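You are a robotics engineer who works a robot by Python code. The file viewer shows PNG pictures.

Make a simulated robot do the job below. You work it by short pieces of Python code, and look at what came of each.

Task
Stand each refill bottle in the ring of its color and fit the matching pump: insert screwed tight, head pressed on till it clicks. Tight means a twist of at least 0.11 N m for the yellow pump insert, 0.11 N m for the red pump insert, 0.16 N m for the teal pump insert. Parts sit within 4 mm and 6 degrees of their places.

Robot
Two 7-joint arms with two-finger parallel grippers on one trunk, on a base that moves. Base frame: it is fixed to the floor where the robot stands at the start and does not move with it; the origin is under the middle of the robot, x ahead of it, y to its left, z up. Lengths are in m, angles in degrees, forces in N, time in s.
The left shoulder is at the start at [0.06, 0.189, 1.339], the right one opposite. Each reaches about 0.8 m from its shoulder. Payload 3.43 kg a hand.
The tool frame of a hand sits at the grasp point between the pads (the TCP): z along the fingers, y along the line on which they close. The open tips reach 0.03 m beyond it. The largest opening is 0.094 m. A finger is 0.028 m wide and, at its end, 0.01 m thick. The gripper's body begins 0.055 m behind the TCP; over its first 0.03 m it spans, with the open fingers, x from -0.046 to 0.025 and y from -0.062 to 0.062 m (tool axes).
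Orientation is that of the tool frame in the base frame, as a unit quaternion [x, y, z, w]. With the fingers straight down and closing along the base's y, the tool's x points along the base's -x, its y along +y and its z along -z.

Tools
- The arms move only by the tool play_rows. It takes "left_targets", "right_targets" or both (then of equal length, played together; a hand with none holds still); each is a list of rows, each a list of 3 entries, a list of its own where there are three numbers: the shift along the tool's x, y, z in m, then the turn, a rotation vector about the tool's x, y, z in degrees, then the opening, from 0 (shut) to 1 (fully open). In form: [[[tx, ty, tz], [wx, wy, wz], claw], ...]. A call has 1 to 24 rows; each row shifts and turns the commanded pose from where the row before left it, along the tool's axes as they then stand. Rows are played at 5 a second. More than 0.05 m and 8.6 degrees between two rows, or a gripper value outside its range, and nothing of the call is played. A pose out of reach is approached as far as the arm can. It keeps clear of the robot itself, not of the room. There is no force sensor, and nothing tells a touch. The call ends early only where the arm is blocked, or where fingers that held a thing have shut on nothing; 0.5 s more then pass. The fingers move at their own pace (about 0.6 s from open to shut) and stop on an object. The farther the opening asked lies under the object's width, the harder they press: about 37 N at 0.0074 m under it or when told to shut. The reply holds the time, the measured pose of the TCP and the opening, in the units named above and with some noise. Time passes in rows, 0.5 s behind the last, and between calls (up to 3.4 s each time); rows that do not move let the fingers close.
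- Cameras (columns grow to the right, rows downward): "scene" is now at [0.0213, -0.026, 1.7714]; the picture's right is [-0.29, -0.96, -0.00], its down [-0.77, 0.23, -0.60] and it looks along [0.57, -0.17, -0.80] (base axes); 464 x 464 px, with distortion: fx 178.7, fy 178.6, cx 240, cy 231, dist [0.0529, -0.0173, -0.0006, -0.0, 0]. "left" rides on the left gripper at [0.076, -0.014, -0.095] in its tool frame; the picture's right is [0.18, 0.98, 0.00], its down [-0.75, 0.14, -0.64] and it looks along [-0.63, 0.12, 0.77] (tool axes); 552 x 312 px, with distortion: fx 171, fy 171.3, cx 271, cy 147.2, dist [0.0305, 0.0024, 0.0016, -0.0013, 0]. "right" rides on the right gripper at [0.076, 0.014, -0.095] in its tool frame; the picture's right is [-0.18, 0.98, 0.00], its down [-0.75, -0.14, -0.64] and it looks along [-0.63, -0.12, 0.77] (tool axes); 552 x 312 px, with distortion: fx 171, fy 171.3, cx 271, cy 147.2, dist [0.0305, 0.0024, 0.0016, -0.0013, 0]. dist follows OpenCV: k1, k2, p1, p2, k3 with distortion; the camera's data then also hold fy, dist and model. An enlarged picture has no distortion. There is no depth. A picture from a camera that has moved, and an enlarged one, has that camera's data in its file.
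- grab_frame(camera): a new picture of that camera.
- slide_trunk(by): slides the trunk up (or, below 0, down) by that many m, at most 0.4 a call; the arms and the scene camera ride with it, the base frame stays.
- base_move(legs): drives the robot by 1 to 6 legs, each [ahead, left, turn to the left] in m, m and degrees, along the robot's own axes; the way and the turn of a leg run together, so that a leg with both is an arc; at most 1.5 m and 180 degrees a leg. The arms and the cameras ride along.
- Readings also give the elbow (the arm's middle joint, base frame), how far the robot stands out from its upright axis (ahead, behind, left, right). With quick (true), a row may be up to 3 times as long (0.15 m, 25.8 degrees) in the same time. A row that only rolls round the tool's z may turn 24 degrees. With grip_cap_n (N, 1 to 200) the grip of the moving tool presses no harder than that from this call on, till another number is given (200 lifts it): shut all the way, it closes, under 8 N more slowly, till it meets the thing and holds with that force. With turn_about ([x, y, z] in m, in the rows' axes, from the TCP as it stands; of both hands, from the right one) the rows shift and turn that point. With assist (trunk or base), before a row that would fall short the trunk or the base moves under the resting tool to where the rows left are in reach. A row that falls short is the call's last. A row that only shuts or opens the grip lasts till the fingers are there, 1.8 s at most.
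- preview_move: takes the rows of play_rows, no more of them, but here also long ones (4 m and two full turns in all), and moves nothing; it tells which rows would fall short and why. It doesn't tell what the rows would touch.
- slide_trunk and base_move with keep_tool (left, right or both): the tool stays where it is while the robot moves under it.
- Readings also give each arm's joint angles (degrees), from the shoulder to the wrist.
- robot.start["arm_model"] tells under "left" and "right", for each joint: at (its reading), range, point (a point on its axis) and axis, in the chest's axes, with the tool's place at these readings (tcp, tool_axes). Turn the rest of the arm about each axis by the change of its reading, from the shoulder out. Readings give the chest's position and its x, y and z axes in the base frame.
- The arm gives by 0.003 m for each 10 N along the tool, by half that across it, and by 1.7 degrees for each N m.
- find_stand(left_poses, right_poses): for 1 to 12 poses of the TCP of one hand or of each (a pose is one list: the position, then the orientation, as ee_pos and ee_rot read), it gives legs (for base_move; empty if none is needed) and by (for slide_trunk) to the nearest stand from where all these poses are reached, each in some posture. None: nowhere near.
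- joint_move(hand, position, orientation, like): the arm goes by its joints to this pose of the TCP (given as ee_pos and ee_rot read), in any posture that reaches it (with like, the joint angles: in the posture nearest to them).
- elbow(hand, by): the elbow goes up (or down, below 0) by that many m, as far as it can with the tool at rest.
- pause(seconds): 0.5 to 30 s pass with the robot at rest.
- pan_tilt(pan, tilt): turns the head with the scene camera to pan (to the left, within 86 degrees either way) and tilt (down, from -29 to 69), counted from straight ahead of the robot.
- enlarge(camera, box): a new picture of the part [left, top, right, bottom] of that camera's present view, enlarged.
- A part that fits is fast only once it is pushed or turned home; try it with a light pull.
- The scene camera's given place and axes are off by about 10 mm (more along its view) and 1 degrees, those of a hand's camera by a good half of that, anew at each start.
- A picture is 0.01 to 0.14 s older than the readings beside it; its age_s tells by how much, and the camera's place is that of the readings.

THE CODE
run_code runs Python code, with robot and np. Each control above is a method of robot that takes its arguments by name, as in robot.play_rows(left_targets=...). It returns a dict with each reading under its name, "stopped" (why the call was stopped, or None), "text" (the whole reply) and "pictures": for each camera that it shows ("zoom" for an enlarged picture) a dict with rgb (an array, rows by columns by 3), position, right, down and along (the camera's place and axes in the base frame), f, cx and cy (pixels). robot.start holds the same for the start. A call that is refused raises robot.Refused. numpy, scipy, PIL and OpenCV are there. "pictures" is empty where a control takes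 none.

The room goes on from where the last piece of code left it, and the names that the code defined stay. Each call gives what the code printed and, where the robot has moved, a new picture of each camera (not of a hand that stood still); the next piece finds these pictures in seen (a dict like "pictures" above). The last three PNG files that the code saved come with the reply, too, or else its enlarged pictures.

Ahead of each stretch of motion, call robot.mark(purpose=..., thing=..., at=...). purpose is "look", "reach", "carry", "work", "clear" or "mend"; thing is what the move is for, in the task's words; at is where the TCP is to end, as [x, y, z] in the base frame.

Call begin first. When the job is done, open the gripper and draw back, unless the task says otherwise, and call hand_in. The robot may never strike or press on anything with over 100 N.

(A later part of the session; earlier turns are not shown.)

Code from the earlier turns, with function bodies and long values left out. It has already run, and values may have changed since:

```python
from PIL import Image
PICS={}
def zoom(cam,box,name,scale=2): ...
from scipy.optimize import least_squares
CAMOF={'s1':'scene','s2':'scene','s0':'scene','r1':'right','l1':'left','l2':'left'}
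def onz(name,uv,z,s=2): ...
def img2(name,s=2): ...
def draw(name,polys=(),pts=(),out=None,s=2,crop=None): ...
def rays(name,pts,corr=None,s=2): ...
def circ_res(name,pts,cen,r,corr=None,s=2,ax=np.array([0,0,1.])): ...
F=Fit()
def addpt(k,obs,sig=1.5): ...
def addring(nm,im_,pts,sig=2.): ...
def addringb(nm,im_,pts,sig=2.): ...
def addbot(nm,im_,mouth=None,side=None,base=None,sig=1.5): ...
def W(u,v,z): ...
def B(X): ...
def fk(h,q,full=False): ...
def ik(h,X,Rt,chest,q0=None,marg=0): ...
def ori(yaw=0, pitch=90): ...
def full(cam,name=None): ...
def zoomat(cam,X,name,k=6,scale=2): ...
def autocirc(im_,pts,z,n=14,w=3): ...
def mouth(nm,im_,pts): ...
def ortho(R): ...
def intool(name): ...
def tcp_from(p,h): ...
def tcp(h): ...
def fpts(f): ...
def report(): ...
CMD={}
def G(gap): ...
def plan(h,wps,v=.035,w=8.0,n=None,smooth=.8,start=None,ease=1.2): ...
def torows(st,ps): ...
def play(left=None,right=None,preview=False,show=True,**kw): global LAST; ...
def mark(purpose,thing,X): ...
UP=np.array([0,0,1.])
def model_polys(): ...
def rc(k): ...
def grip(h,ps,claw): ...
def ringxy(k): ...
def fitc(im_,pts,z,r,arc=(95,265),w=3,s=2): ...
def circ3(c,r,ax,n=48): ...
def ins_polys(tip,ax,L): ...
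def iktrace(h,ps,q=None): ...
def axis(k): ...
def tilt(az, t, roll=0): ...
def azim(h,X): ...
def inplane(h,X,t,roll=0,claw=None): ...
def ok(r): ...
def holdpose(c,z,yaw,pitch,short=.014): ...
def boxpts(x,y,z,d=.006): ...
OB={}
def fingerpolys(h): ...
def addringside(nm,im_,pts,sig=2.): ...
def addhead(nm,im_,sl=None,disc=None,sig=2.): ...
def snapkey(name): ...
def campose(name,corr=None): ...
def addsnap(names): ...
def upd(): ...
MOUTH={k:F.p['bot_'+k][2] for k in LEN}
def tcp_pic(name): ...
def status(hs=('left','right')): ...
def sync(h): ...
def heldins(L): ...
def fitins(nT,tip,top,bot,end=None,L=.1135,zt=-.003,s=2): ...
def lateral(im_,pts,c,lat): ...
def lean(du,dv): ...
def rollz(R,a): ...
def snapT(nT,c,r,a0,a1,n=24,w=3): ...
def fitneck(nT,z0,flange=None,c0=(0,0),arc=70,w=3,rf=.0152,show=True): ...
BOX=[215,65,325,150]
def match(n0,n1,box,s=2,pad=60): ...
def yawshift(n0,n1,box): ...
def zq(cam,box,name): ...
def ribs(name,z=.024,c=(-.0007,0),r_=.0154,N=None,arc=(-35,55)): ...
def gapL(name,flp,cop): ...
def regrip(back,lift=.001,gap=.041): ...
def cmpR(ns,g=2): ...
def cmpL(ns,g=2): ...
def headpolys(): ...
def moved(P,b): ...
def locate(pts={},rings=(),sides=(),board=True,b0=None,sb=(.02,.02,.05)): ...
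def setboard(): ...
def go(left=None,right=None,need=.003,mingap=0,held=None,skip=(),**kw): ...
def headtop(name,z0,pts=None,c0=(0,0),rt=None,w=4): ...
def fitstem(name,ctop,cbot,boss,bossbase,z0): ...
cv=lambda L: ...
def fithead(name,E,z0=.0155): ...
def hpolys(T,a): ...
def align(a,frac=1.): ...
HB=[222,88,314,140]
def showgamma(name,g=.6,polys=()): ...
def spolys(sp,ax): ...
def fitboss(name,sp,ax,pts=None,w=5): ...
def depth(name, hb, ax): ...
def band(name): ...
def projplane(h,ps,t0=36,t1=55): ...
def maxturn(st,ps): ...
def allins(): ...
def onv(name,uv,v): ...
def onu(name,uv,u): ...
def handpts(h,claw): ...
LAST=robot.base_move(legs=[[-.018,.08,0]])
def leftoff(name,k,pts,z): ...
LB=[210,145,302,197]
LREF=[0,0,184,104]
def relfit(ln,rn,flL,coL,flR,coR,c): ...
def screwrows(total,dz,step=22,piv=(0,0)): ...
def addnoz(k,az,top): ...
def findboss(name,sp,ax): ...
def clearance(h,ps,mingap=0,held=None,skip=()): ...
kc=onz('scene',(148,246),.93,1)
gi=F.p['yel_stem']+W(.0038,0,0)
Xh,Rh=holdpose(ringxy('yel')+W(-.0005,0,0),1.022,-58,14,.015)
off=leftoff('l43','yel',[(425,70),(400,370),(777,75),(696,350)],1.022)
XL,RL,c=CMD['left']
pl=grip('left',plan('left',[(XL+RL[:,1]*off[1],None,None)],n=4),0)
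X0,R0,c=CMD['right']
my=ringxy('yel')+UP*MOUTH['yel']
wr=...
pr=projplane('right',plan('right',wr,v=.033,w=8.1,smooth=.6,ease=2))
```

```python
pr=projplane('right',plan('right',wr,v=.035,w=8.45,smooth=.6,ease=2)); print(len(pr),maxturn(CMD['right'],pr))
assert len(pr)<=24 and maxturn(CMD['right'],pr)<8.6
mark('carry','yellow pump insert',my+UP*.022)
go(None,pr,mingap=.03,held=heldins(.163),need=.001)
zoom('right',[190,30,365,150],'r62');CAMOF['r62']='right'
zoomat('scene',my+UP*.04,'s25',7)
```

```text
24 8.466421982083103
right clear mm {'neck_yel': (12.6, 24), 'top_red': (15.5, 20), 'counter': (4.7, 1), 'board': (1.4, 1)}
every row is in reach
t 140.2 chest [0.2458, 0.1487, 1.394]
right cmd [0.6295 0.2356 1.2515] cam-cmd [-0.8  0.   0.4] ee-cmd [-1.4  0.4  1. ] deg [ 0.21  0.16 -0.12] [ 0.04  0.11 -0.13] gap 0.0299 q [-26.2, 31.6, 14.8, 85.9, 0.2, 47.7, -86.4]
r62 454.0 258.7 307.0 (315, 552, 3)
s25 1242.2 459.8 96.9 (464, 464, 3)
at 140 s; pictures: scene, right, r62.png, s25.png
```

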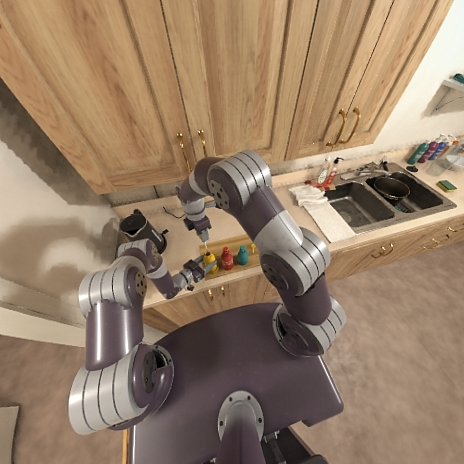

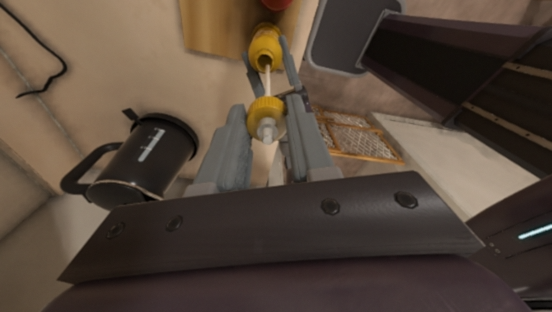

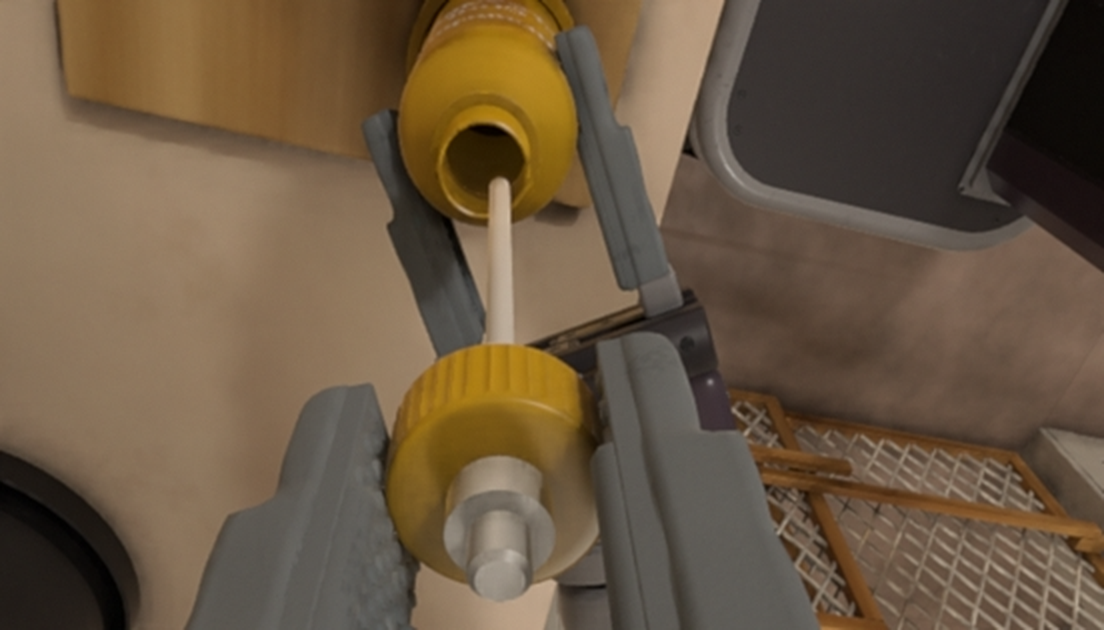

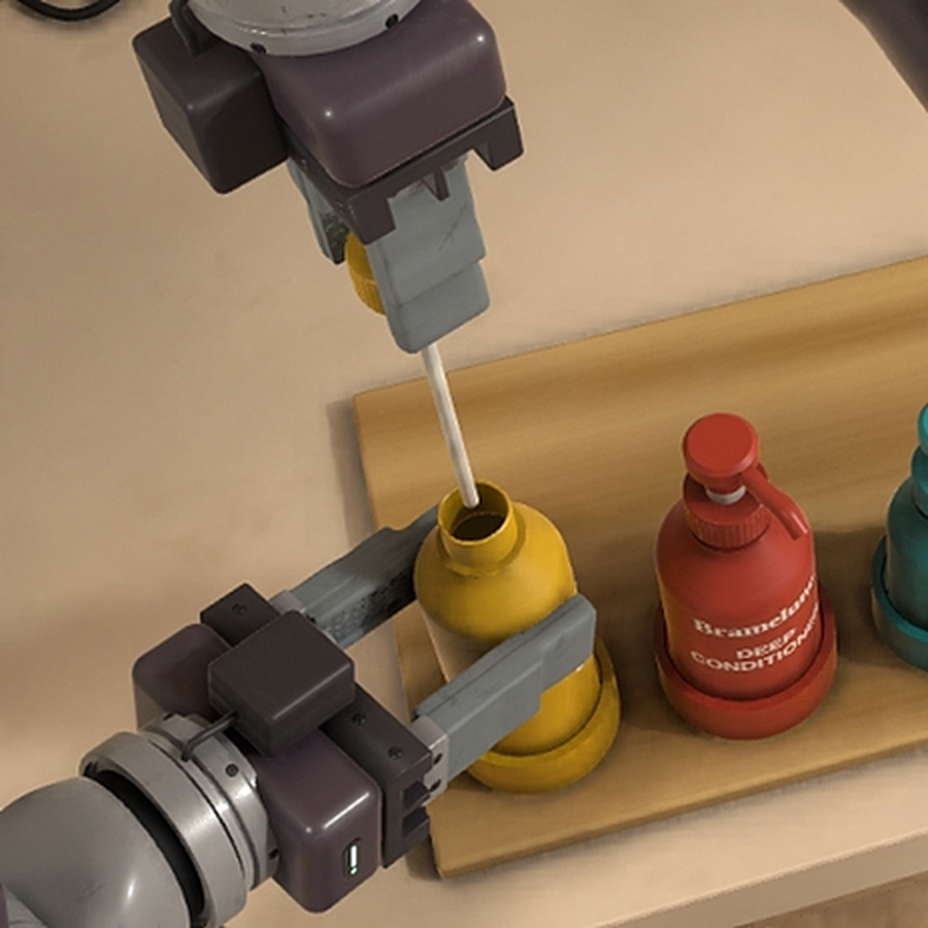

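```python
nT=intool('r62')
T,a=fitins(nT,(499,580),[(387,485),(495,392),(548,581),(430,412),(560,411)],[(497,344),(440,361),(555,360)],(499,184),L=.1635,zt=-.0025)
m=least_squares(lambda x:circ_res(nT,[(437,168),(530,165),(484,120),(455,205),(517,200)],[*x[:2],.1747],x[2]),[0,0,.012],x_scale=.01).x; print('mouth in tool',m*1000,(T+a*.1635)*1000)
X0,R0,c=CMD['right']; cbT=T+a*.032; Rn=ori(192)
Xn=X0+R0@[m[0],m[1],.1747-.005]-Rn@cbT; print(B(Xn))
go(None,plan('right',[(X0+(Xn-X0)*[1,1,0]-UP*.008,ori(115),None),(Xn,Rn,None)],v=.02,smooth=.3,ease=2),mingap=.03)
zoom('right',BOX,'r63');CAMOF['r63']='right'
zoom('left',LB,'l46');CAMOF['l46']='left'
zoomat('scene',my,'s26',14)
```

```text
tip [-1.4369 -0.2968 -2.1435] tilt deg [ 0.6799 -0.2331] collar bottom [-1.0572 -0.4269 29.8539] r 0.015571486763584878 res [ 0.6  2.  -1.4 -0.1  3.3 -0.4 -2.6  1.6  0.6  0.3  0.4  0.4  0.3  0.3]
mouth in tool [ 1.4927 -5.2224 12.1595] [  0.5031  -0.9618 161.3436]
[0.636  0.236  1.1116]
right clear mm {'neck_yel': (5.7, 13)}
every row is in reach
t 143.1 chest [0.246, 0.1487, 1.394]
right cmd [0.636  0.236  1.1116] cam-cmd [-2.2  0.8  0.4] ee-cmd [-1.5  0.9  0.1] deg [0.17 0.19 0.13] [0.11 0.03 0.09] gap 0.0299 q [-25.9, 47.3, 21.1, 79.1, 0.3, 32.3, -167.1]
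r63 637.0 279.4 304.1 (315, 552, 3)
l46 1029.9 365.3 14.7 (315, 552, 3)
s26 2508.7 672.7 -97.4 (464, 464, 3)
at 143 s; pictures: scene, right, r63.png, l46.png, s26.png
```

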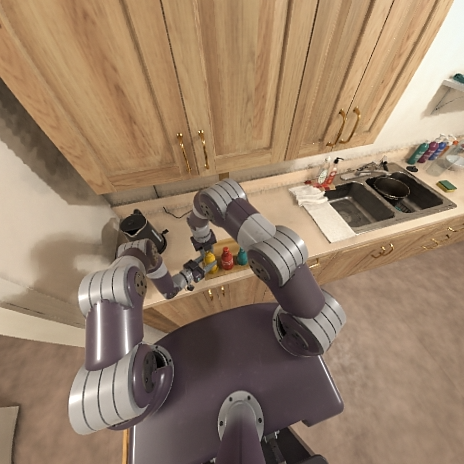

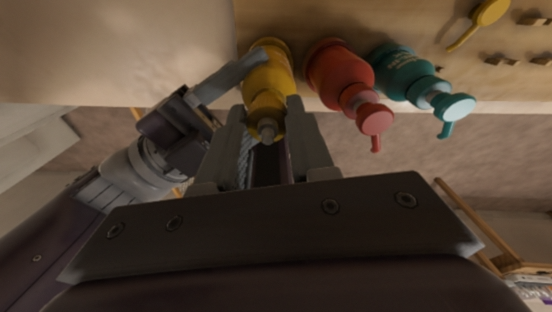

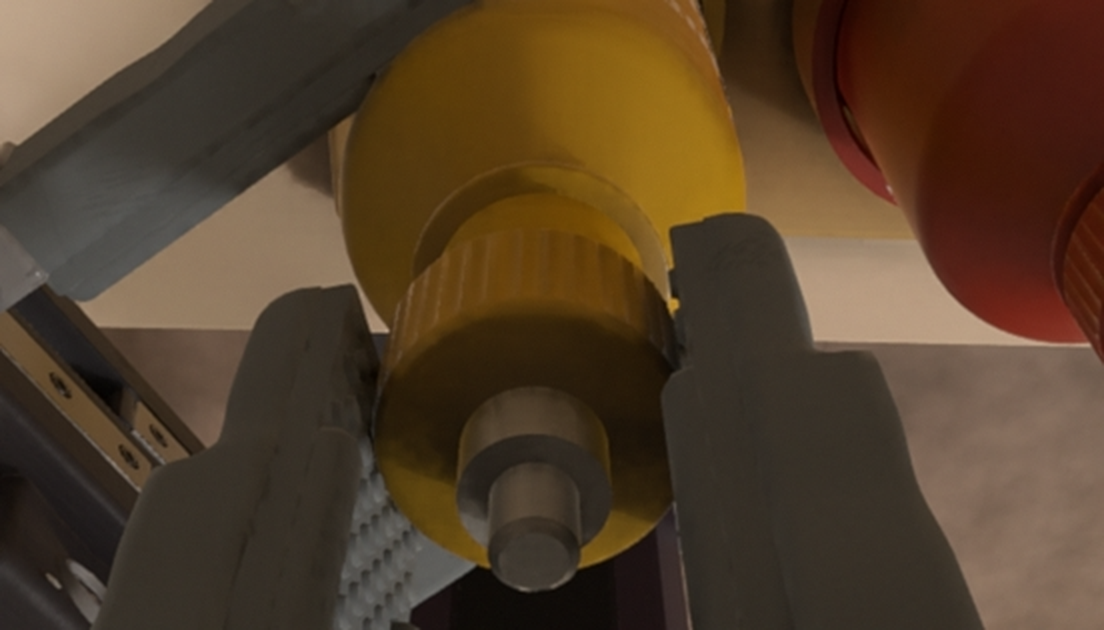

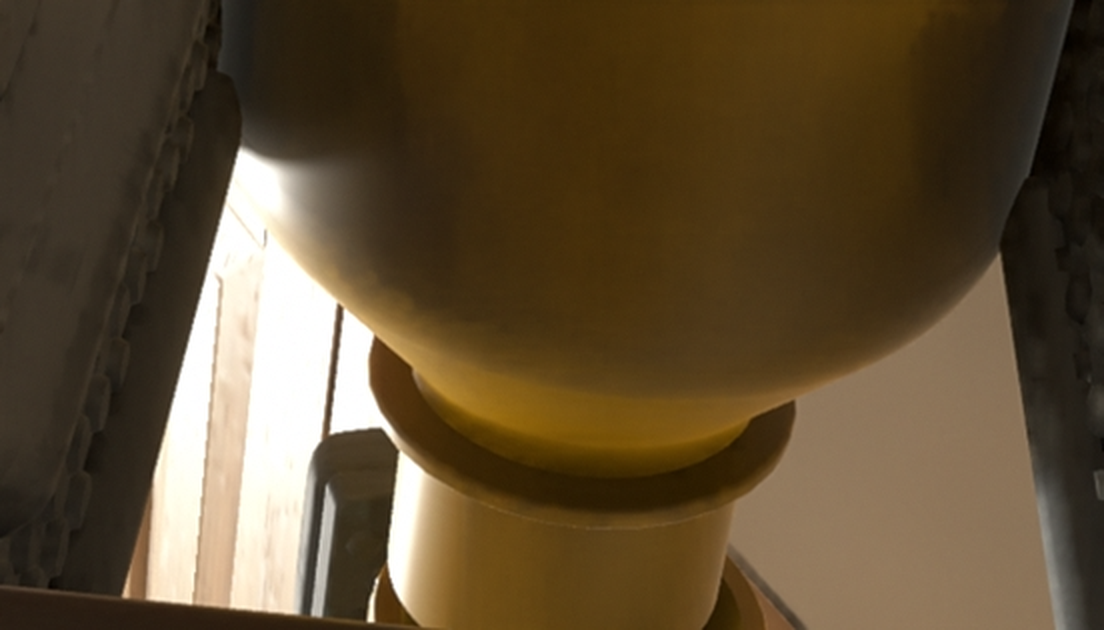

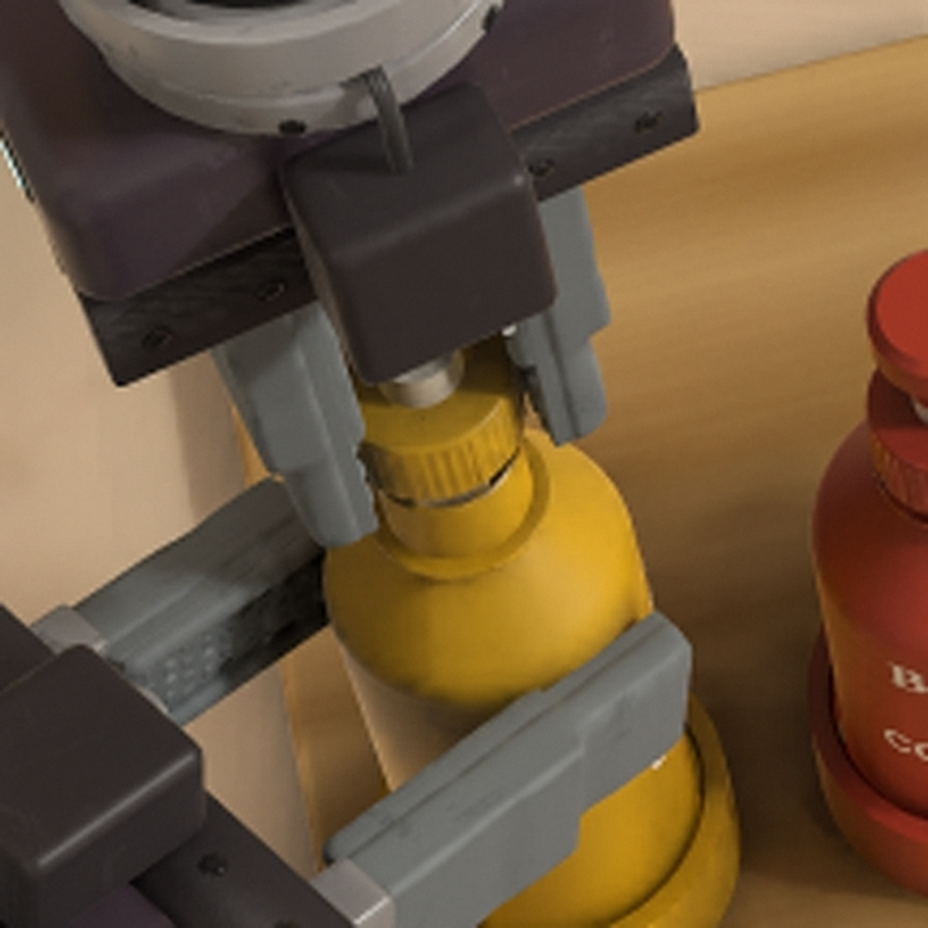

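```python
import inspect
status()
print(B(CMD['right'][0]), CMD['right'][2], B(CMD['left'][0]))
print(BOX,HB,LB,LREF)
```

```text
left cmd [0.6232 0.2491 1.0256] cam-cmd [ 0.4  1.5 -1. ] ee-cmd [ 0.7  1.5 -0.1] deg [-0.25 -0.11 -0.01] [-0.21  0.16 -0.13] gap 0.0511 q [0.3, 74.1, 37.0, 76.2, -56.3, -80.2, -6.2]
right cmd [0.636  0.236  1.1116] cam-cmd [-2.2  0.8  0.4] ee-cmd [-1.5  0.9  0.1] deg [0.17 0.19 0.13] [0.11 0.03 0.09] gap 0.0299 q [-25.9, 47.3, 21.1, 79.1, 0.3, 32.3, -167.1]
[0.636  0.236  1.1116] 0 [0.6232 0.2491 1.0256]
[215, 65, 325, 150] [222, 88, 314, 140] [210, 145, 302, 197] [0, 0, 184, 104]
at 143 s; pictures: none, as the robot has not moved
```

```python
zoom('right',BOX,'r64'); CAMOF['r64']='right'
zoom('left',LB,'l47'); CAMOF['l47']='left'
r=robot.grab_frame(camera='left'); PICS['l48']=r['pictures']['left']; CAMOF['l48']='left'
Image.fromarray(PICS['l48']['rgb']).resize((1104,624),Image.LANCZOS).save('l48.png')
```

```text
r64 637.0 279.4 304.1 (315, 552, 3)
l47 1029.9 365.3 14.7 (315, 552, 3)
at 143 s; pictures: r64.png, l47.png, l48.png
```

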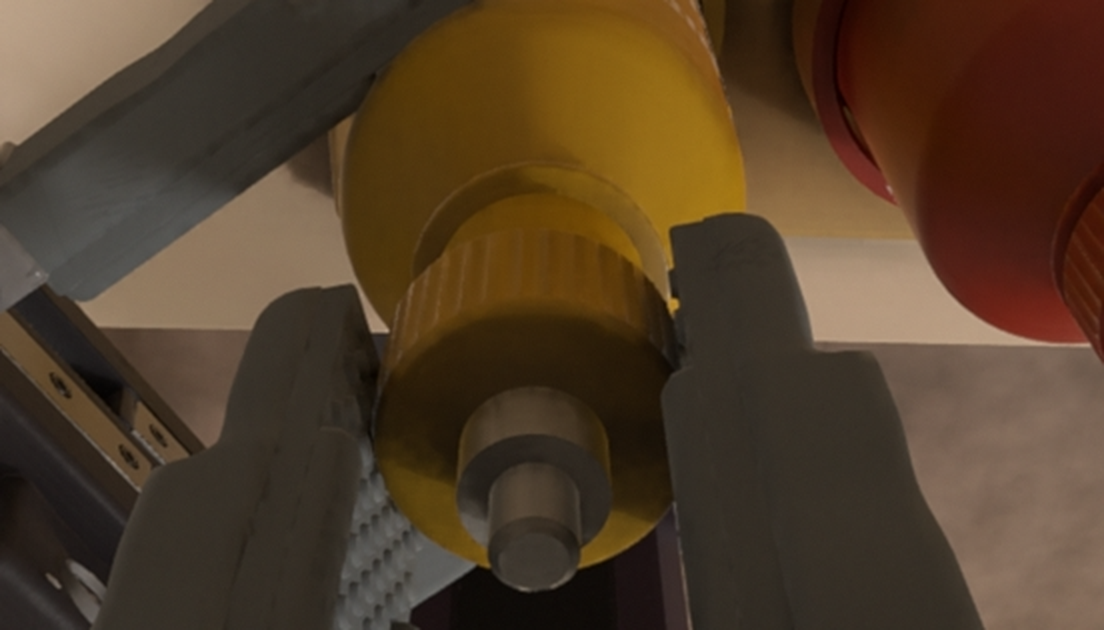

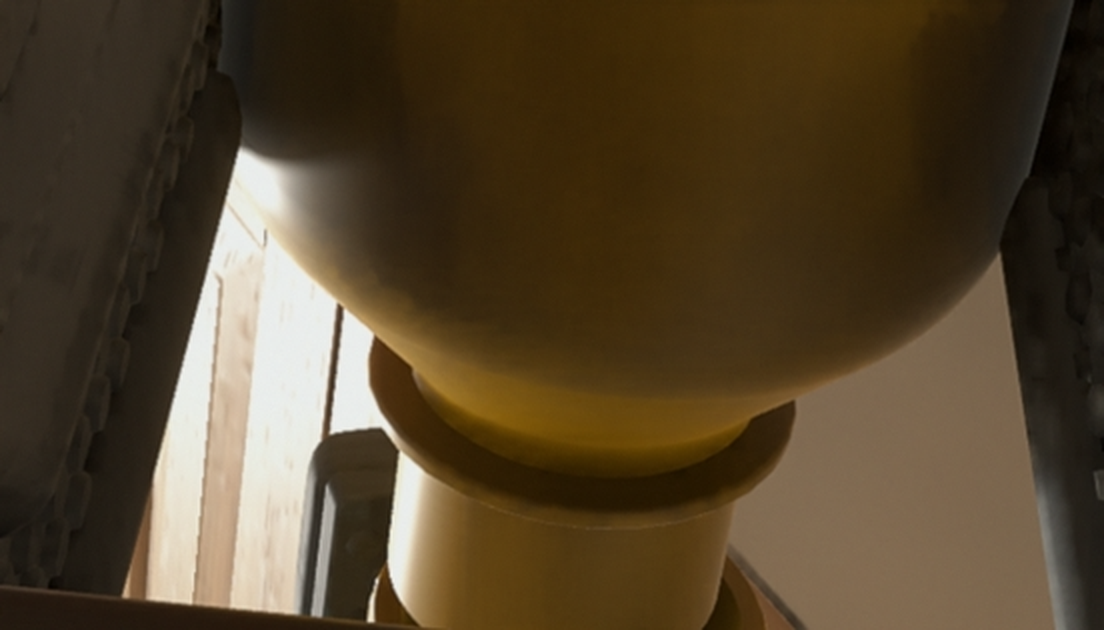

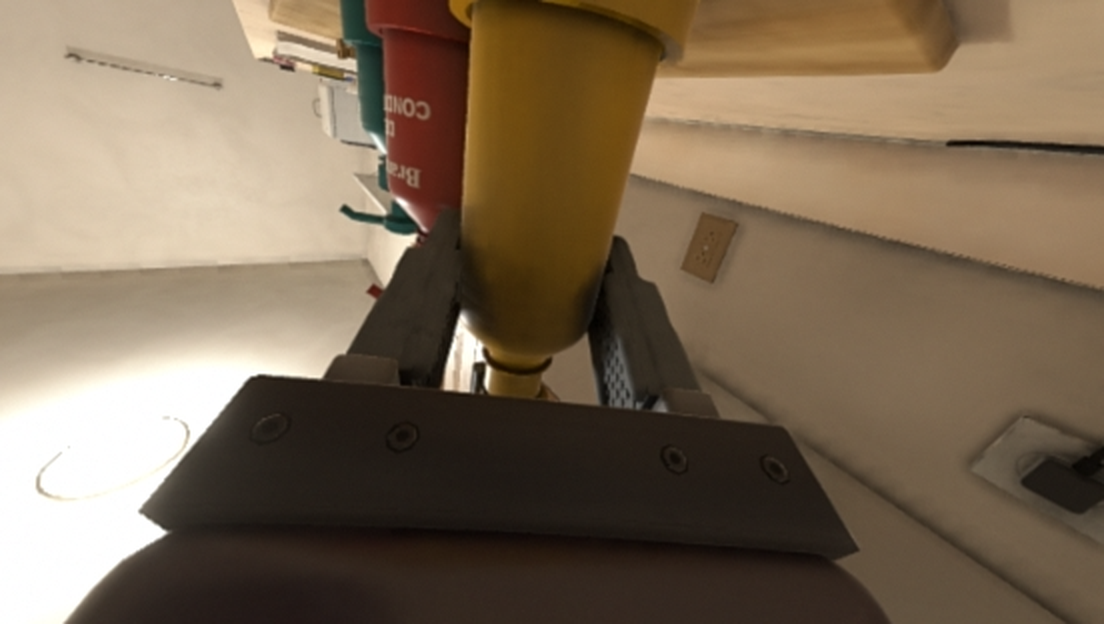

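```python
flR=[(414,270),(435,212),(480,175),(540,161),(600,176),(645,215),(667,265)]
coR=[(410,283),(440,254),(480,235),(530,228),(580,236),(625,260),(655,293)]
flL=[(369,380),(400,450),(500,510),(620,529),(735,503),(795,420)]
coL=[(370,615),(376,588),(386,566),(730,555),(752,585),(767,617)]
c=np.array([*my[:2],MOUTH['yel']-.016]); print(B(c))
d=relfit('l47','r64',flL,coL,flR,coR,c)
for z0 in (.0493,.0503,.0513):
    fitneck(intool('r64'),z0,flange=flR)
print(cbT*1000)
for k in PICS:
    if k[0]=='r' and k[1:].isdigit() and int(k[1:])>=40: print(k,B(np.array(PICS[k]['position'])),round(PICS[k]['f']))
```

```text
[0.6295 0.2356 1.0615]
collar bottom - flange (u,v,z) mm [ 1.6261  1.1159 21.4966] [ 2.2  2.3  0.9 -0.2 -0.9 -0.2 -0.5 -1.2 -1.1  2.5  1.2  0.8 -0.5  1.3  1.6  1.9  0.8 -0.8  0.1 -1.9 -0.7 -0.6 -0.6 -0.1 -0.2 -0.9  3.5  2.1 -1.3  2.3 -0.1
 -0.6]
flange in tool mm [-1.3   0.31 49.32 15.  ] res 0.86
flange in tool mm [-1.78  0.23 50.31 15.09] res 0.71
flange in tool mm [-2.2   0.13 51.3  15.16] res 0.71
[-1.0572 -0.4269 29.8539]
r40 [ 0.4499 -0.191   0.9682] 477
r41 [ 0.4908 -0.1932  0.9319] 454
r42 [0.6601 0.0796 1.295 ] 454
r43 [0.71   0.1381 1.1855] 570
r44 [0.7094 0.1392 1.1736] 637
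r45 [0.7068 0.1399 1.1746] 637
r46 [0.7057 0.1399 1.1664] 637
r47 [0.6997 0.1759 1.165 ] 637
r48 [0.6668 0.0832 1.1635] 637
r49 [0.6348 0.228  1.1622] 637
r50 [0.6646 0.2209 1.1626] 637
r51 [ 0.7046 -0.0226  1.0747] 570
r52 [0.7013 0.1761 1.2269] 1028
r53 [0.7013 0.1761 1.2269] 637
r54 [0.7013 0.1795 1.2078] 1028
r55 [0.6998 0.1749 1.2051] 1028
r56 [0.7002 0.176  1.2019] 1028
r57 [0.6997 0.1756 1.1977] 1028
r58 [0.7003 0.1753 1.1978] 1028
r59 [0.7    0.1761 1.1993] 1028
r60 [ 0.4513 -0.1323  0.9645] 477
r61 [ 0.4513 -0.1323  0.9645] 624
r62 [0.6441 0.1594 1.3465] 454
r63 [0.7114 0.2385 1.2068] 637
r64 [0.7114 0.2385 1.2068] 637
at 143 s; pictures: none, as the robot has not moved
```

```python
for n,zz in (('r44',.0072),('r45',.0082),('r46',0),('r64',.0154)):
    for zs in (.036,):
        print(n,end=' '); x=fitneck(intool(n),zs+zz,c0={'r44':(-.004,0),'r45':(-.002,0),'r46':(-.001,0),'r64':(-.0022,0)}[n],w=6)
        x=fitneck(intool(n),zs+zz,c0=x[:2],w=3)
    th=np.radians(np.linspace(-100,100,60)); draw(n+'T',[np.c_[x[0]+x[3]*np.cos(th),x[1]+x[3]*np.sin(th),np.full(60,x[2])]],out='/tmp/'+n+'_o',crop=(330,100,760,620))
Image.fromarray(np.concatenate([np.array(Image.open('/tmp/'+n+'_o.png')) for n in('r44','r45','r46','r64')],1)).save('cmp.png')
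```

```text
r44 flange in tool mm [-3.85  0.12 43.21 15.1 ] res 3.56
flange in tool mm [-3.72  0.15 43.21 15.09] res 1.54
r45 flange in tool mm [-2.43 -0.08 44.15 15.85] res 2.54
flange in tool mm [-2.59 -0.08 44.18 15.35] res 1.38
r46 flange in tool mm [-0.84  0.3  35.99 15.3 ] res 3.02
flange in tool mm [-0.63  0.4  36.01 15.15] res 1.4
r64 flange in tool mm [-2.5   0.09 51.39 15.3 ] res 1.08
flange in tool mm [-2.63  0.05 51.39 15.34] res 0.94
at 143 s; pictures: r46_o.png, r64_o.png, cmp.png
```

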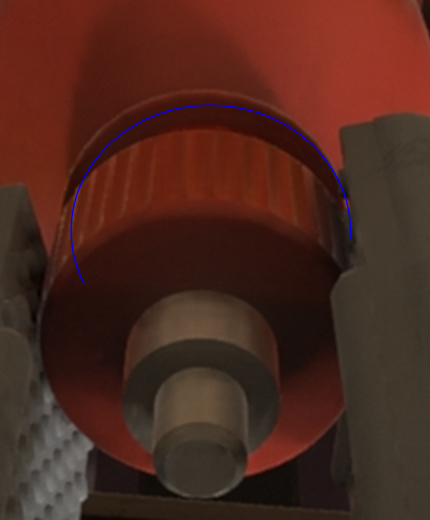

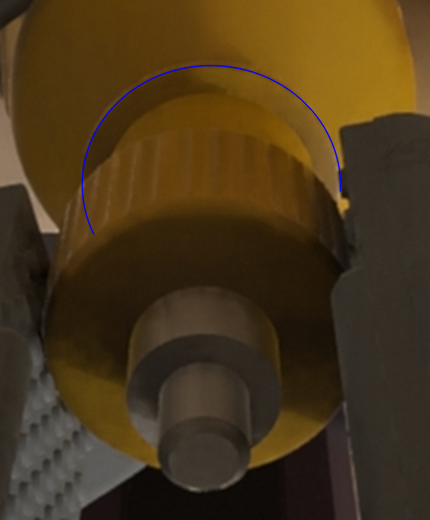

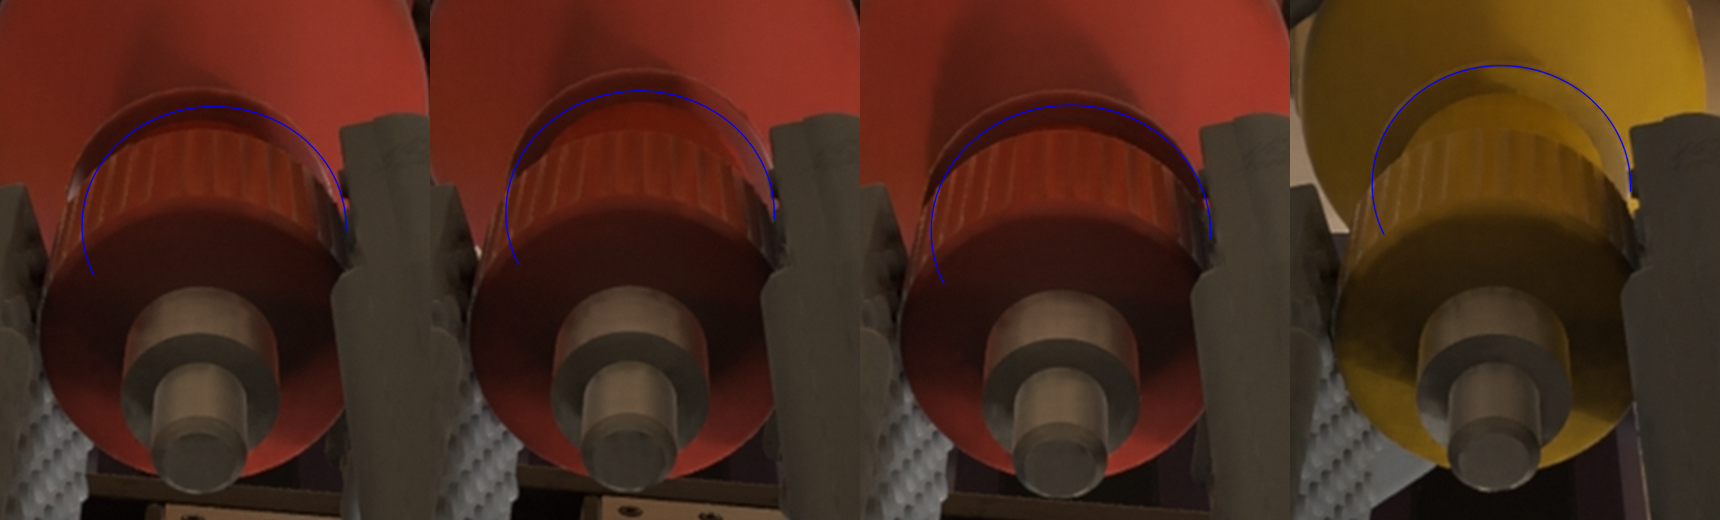

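```python
P={'r46':[(395,295),(430,233),(480,199),(540,189),(600,201),(650,240)],
   'r45':[(407,268),(440,212),(490,177),(545,168),(600,181),(650,220)],
   'r44':[(398,290),(430,228),(480,195),(535,187),(600,203),(645,245)],
   'r64':flR}
for zs in (.036,.0375):
  for n,zz in (('r44',.0072),('r45',.0082),('r46',0),('r64',.0154)):
    s=least_squares(lambda x:circ_res(n+'T',P[n],[x[0],x[1],zs+zz],.0152),[0,0],x_scale=.01); print(zs,n,np.round(s.x*1000,2),np.round(s.fun,1))
for n in P:
    s=least_squares(lambda x:circ_res(n+'T',P[n],x,.0152),[0,0,.04],x_scale=.01); print('free',n,np.round(s.x*1000,2),np.round(s.fun,1))
print(CMD['right'][1].T@W(1,0,0), CMD['right'][1].T@W(0,1,0))
```

```text
0.036 r44 [-1.44 -0.81] [ 0.5 -0.3  0.1 -0.7  1.  -0.2]
0.036 r45 [-0.12  0.52] [ 1.7 -1.7  0.1  0.3  0.2  0.4]
0.036 r46 [1.08 0.31] [ 2.  -1.  -0.4 -0.8  1.2  0.6]
0.036 r64 [-2.12  0.06] [-1.7  0.1  0.4  0.8 -0.1 -1.3 -0.2]
0.0375 r44 [-1.98 -0.97] [ 1.3 -0.3 -0.3 -1.   1.   0.6]
0.0375 r45 [-0.64  0.37] [ 2.4 -1.7 -0.2 -0.   0.2  1.1]
0.0375 r46 [0.53 0.15] [ 2.8 -1.1 -0.8 -1.1  1.2  1.4]
0.0375 r64 [-2.64 -0.05] [-0.6  0.4  0.2  0.4 -0.3 -1.   0.8]
free r46 [ 2.01  0.59 33.45] [ 0.6 -1.   0.2 -0.2  1.1 -0.7]
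free r45 [ 0.47  0.69 42.54] [ 0.9 -1.7  0.5  0.6  0.2 -0.4]
free r44 [-1.24 -0.75 42.67] [ 0.2 -0.3  0.2 -0.6  0.9 -0.5]
free r64 [-2.65 -0.05 52.94] [-0.5  0.4  0.2  0.4 -0.3 -1.   0.9]
[0.9781 0.2079 0.    ] [ 0.2079 -0.9781  0.    ]
at 143 s; pictures: none, as the robot has not moved
```

```python
X,R,c=CMD['right']
X1=X-R[:,0]*.0028-UP*.0055
mark('carry','yellow pump insert',X1-UP*.010)
go(None,plan('right',[(X1,None,None)],v=.006),mingap=.03,skip=('neck_yel',))
zoom('right',BOX,'r65'); CAMOF['r65']='right'
zoom('left',LB,'l49'); CAMOF['l49']='left'
```

```text
right clear mm {}
every row is in reach
t 144.2 chest [0.2459, 0.1488, 1.394]
right cmd [0.6333 0.2354 1.1061] cam-cmd [-2.9  0.6  2. ] ee-cmd [-1.9  1.9  0.6] deg [0.21 0.16 0.12] [ 0.11  0.03 -0.02] gap 0.0299 q [-26.2, 47.4, 21.7, 79.5, 0.4, 31.3, -166.8]
r65 637.0 279.4 304.1 (315, 552, 3)
l49 1029.9 365.3 14.7 (315, 552, 3)
at 144 s; pictures: scene, right, r65.png, l49.png
```

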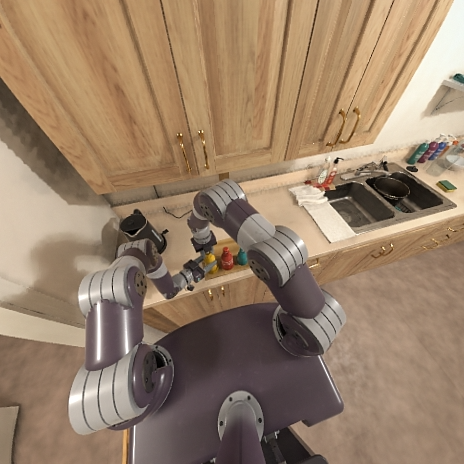

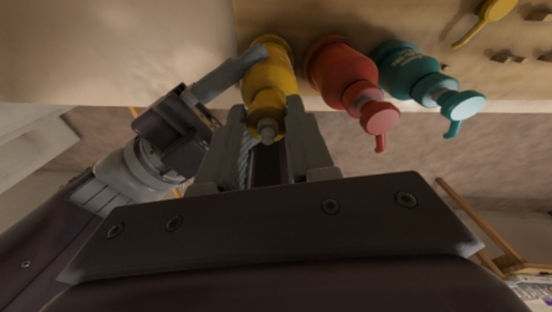

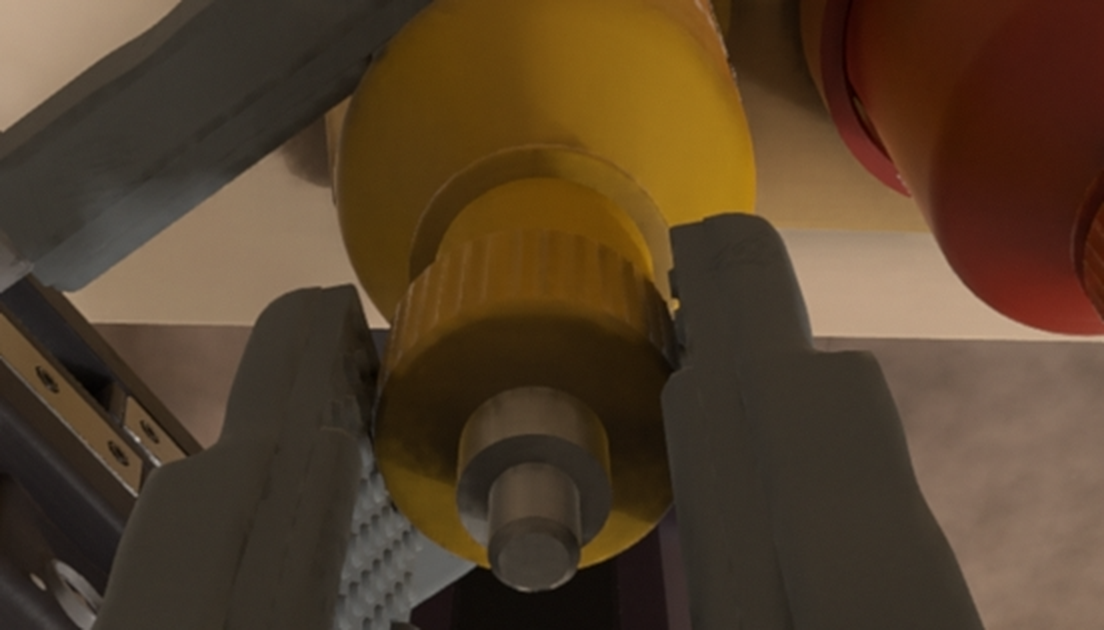

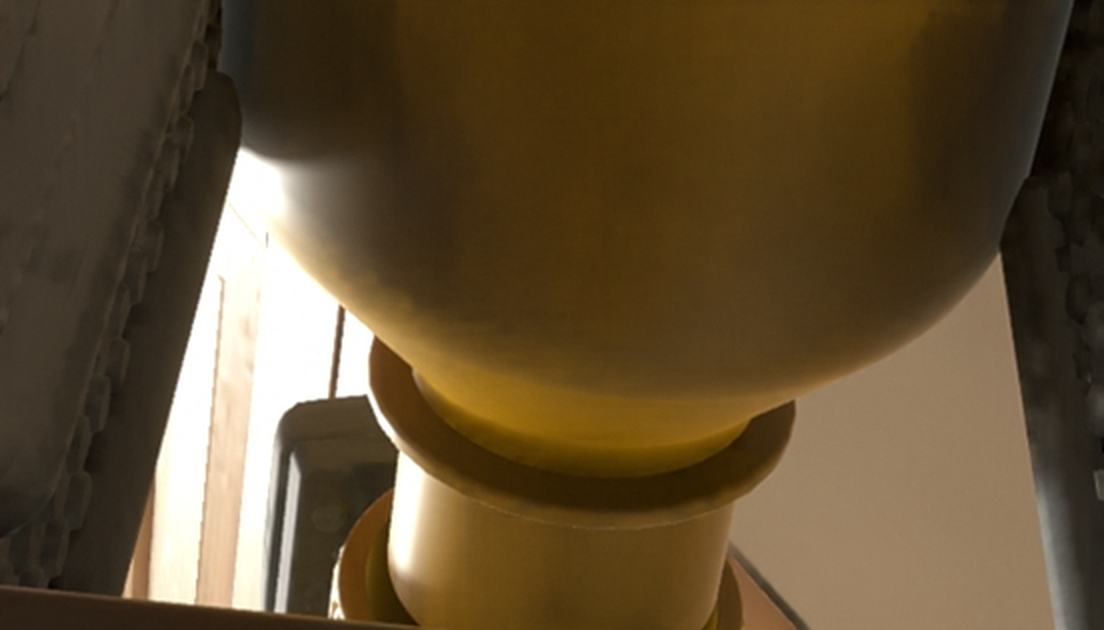

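```python
flR=[(409,265),(430,200),(480,159),(540,145),(600,159),(648,201),(668,240)]
coL=[(338,580),(346,545),(365,512),(388,491),(342,610),(730,558),(740,585),(742,612)]
d=relfit('l49','r65',flL,coL,flR,coR,c=np.array([*my[:2],MOUTH['yel']-.016]))
s=least_squares(lambda x:circ_res(intool('r65'),flR,x,.0152),[0,0,.04],x_scale=.01); print('free',np.round(s.x*1000,2),np.round(s.fun,1))
I=img2('l49')[430:630,300:800].astype(float); I=(255*(I/255)**.6).astype(np.uint8)
Image.fromarray(I).resize((1500,600),Image.LANCZOS).save('c.png')
o,R_=campose('l49'); print('cam',B(o),'right',B(R_[:,0]))
```

```text
collar bottom - flange (u,v,z) mm [-1.7729  1.023  17.1128] [ 3.2  2.8  0.9 -0.2 -0.6  0.8 -1.9 -1.4  0.4  1.2 -2.4  1.8  0.8 -0.7 -0.8  1.   1.2  2.1  1.6 -0.9 -0.3 -1.7 -0.7 -0.7 -0.8 -0.2 -0.3 -1.   3.7  1.1 -0.5
  1.9 -0.7 -0.4]
free [ 0.39  0.52 49.43] [-0.2  0.3 -0.4  0.4  0.3 -1.1  0.7]
cam [0.5589 0.336  0.9729] right [ 0.8102  0.5607 -0.1707]
at 144 s; pictures: c.png
```

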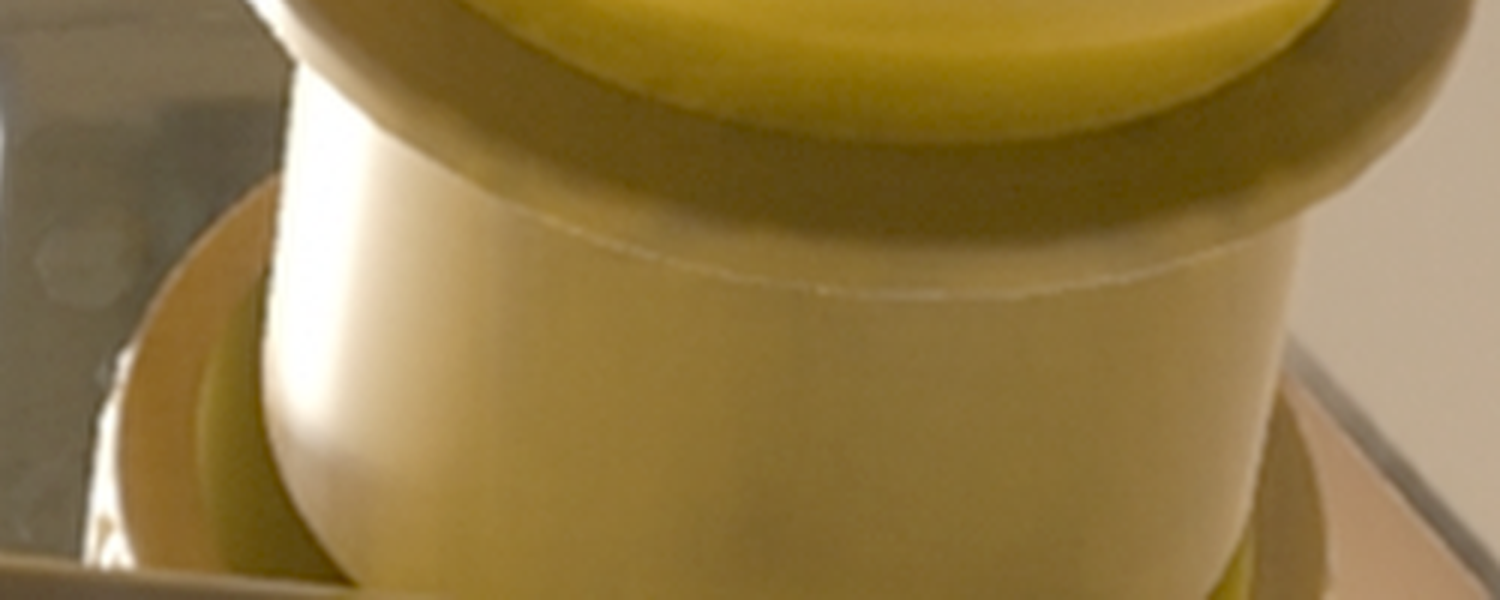

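```python
X,R,c=CMD['right']
dxy=W(.0013,-.0005,0)
go(None,[[X+dxy*.8-UP*.0005,R,c],[X+dxy-UP*.002,R,c],[X+dxy-UP*.005,R,c]],mingap=.03,skip=('neck_yel',))
zoom('right',BOX,'r66'); CAMOF['r66']='right'
zoom('left',LB,'l50'); CAMOF['l50']='left'
```

```text
right clear mm {}
every row is in reach
t 145.2 chest [0.246, 0.1487, 1.394]
right cmd [0.6346 0.2349 1.1011] cam-cmd [-2.9  0.4  1.7] ee-cmd [-3.1  1.4  1.1] deg [ 0.33  0.19 -0.02] [ 0.11  0.03 -0.02] gap 0.0299 q [-25.9, 48.2, 21.8, 79.0, 0.4, 30.9, -167.1]
r66 637.0 279.4 304.1 (315, 552, 3)
l50 1029.9 365.3 14.7 (315, 552, 3)
at 145 s; pictures: scene, right, r66.png, l50.png
```

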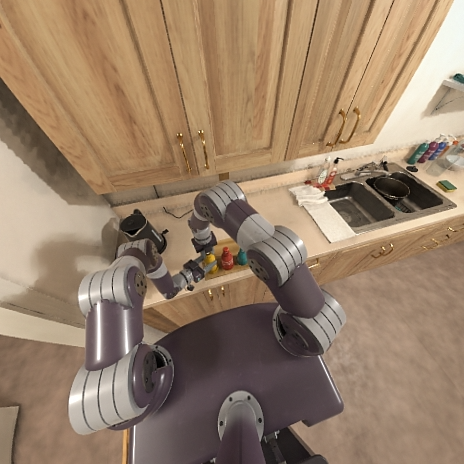

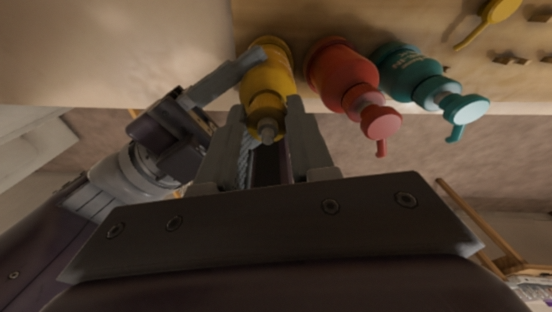

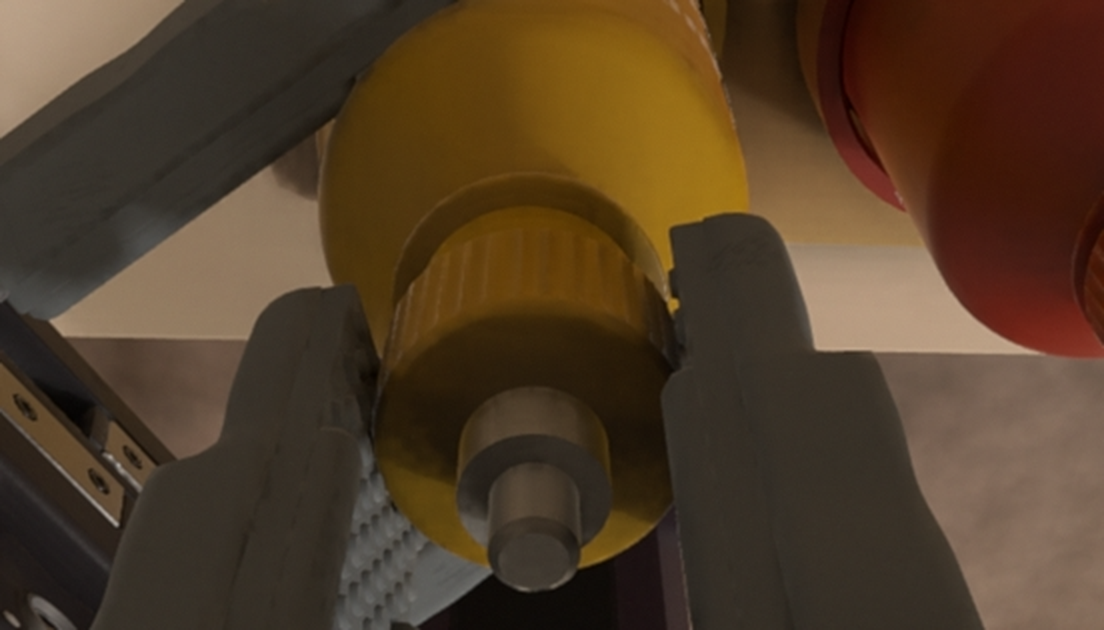

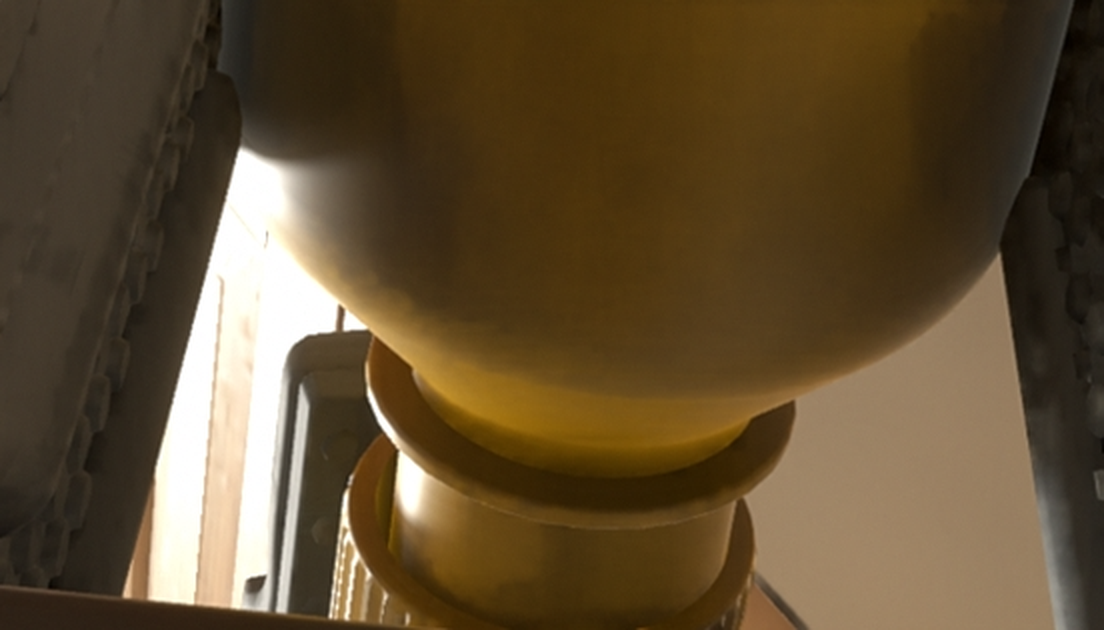

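```python
flR=[(394,285),(416,227),(470,185),(525,172),(590,186),(638,228),(662,275)]
coL=[(348,505),(357,466),(381,434),(359,552),(395,598),(746,502),(755,545),(745,590),(712,625)]
d=relfit('l50','r66',flL,coL,flR,coR,c=np.array([*my[:2],MOUTH['yel']-.016]))
s=least_squares(lambda x:circ_res(intool('r66'),flR,x,.0152),[0,0,.04],x_scale=.01); print('free',np.round(s.x*1000,2),np.round(s.fun,1))
LS=[320,98,412,150]; zoom('left',LS,'ly0'); CAMOF['ly0']='left'
```

```text
collar bottom - flange (u,v,z) mm [-1.0383 -0.222  11.3611] [ 3.7  3.1  1.1 -0.1 -0.6  0.8 -1.9 -0.6  0.6 -2.4 -2.2  0.4 -0.1  0.8  0.1  0.   1.   1.   2.4  2.2 -1.2  0.2 -1.7 -0.8 -0.9 -1.  -0.4 -0.4 -0.9  3.9  0.8
 -0.2  2.6 -0.3 -0.3]
free [ 0.02 -0.84 43.29] [-0.   0.  -0.6  0.6  0.8 -1.7  0.8]
ly0 1038.1 -292.9 297.5 (315, 552, 3)
at 145 s; pictures: ly0.png
```

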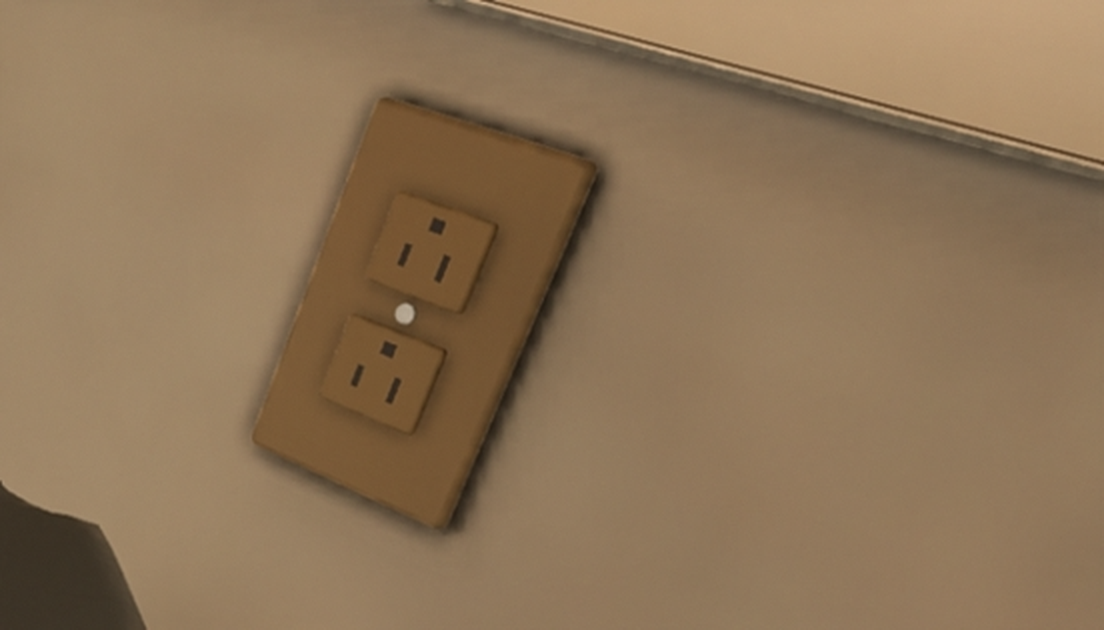

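```python
X,R,c=CMD['right']
dxy=W(.0002,.0004,0)
go(None,[[X+dxy-UP*.0032,R,c],[X+dxy-UP*.0055,R,c]],mingap=.03,skip=('neck_yel',))
zq('left',LS,'ly1'); SB=(310,180,510,440); print(yawshift('ly0','ly1',SB))
zoom('right',BOX,'r67'); CAMOF['r67']='right'
zoom('left',LB,'l51'); CAMOF['l51']='left'
```

```text
right clear mm {'body_yel': (17.7, 2)}
every row is in reach
t 145.8 chest [0.2456, 0.1488, 1.3941]
right cmd [0.6348 0.2353 1.0956] cam-cmd [-1.7 -0.2  3.5] ee-cmd [-4.6  1.8  2.3] deg [0.01 0.24 0.06] [-0.07  0.22 -0.02] gap 0.0299 q [-26.1, 49.0, 21.7, 78.4, 0.1, 31.0, -166.7]
(0.0, -0.001, 1.0)
r67 637.0 279.4 304.1 (315, 552, 3)
l51 1029.9 365.3 14.7 (315, 552, 3)
at 146 s; pictures: scene, right, r67.png, l51.png
```

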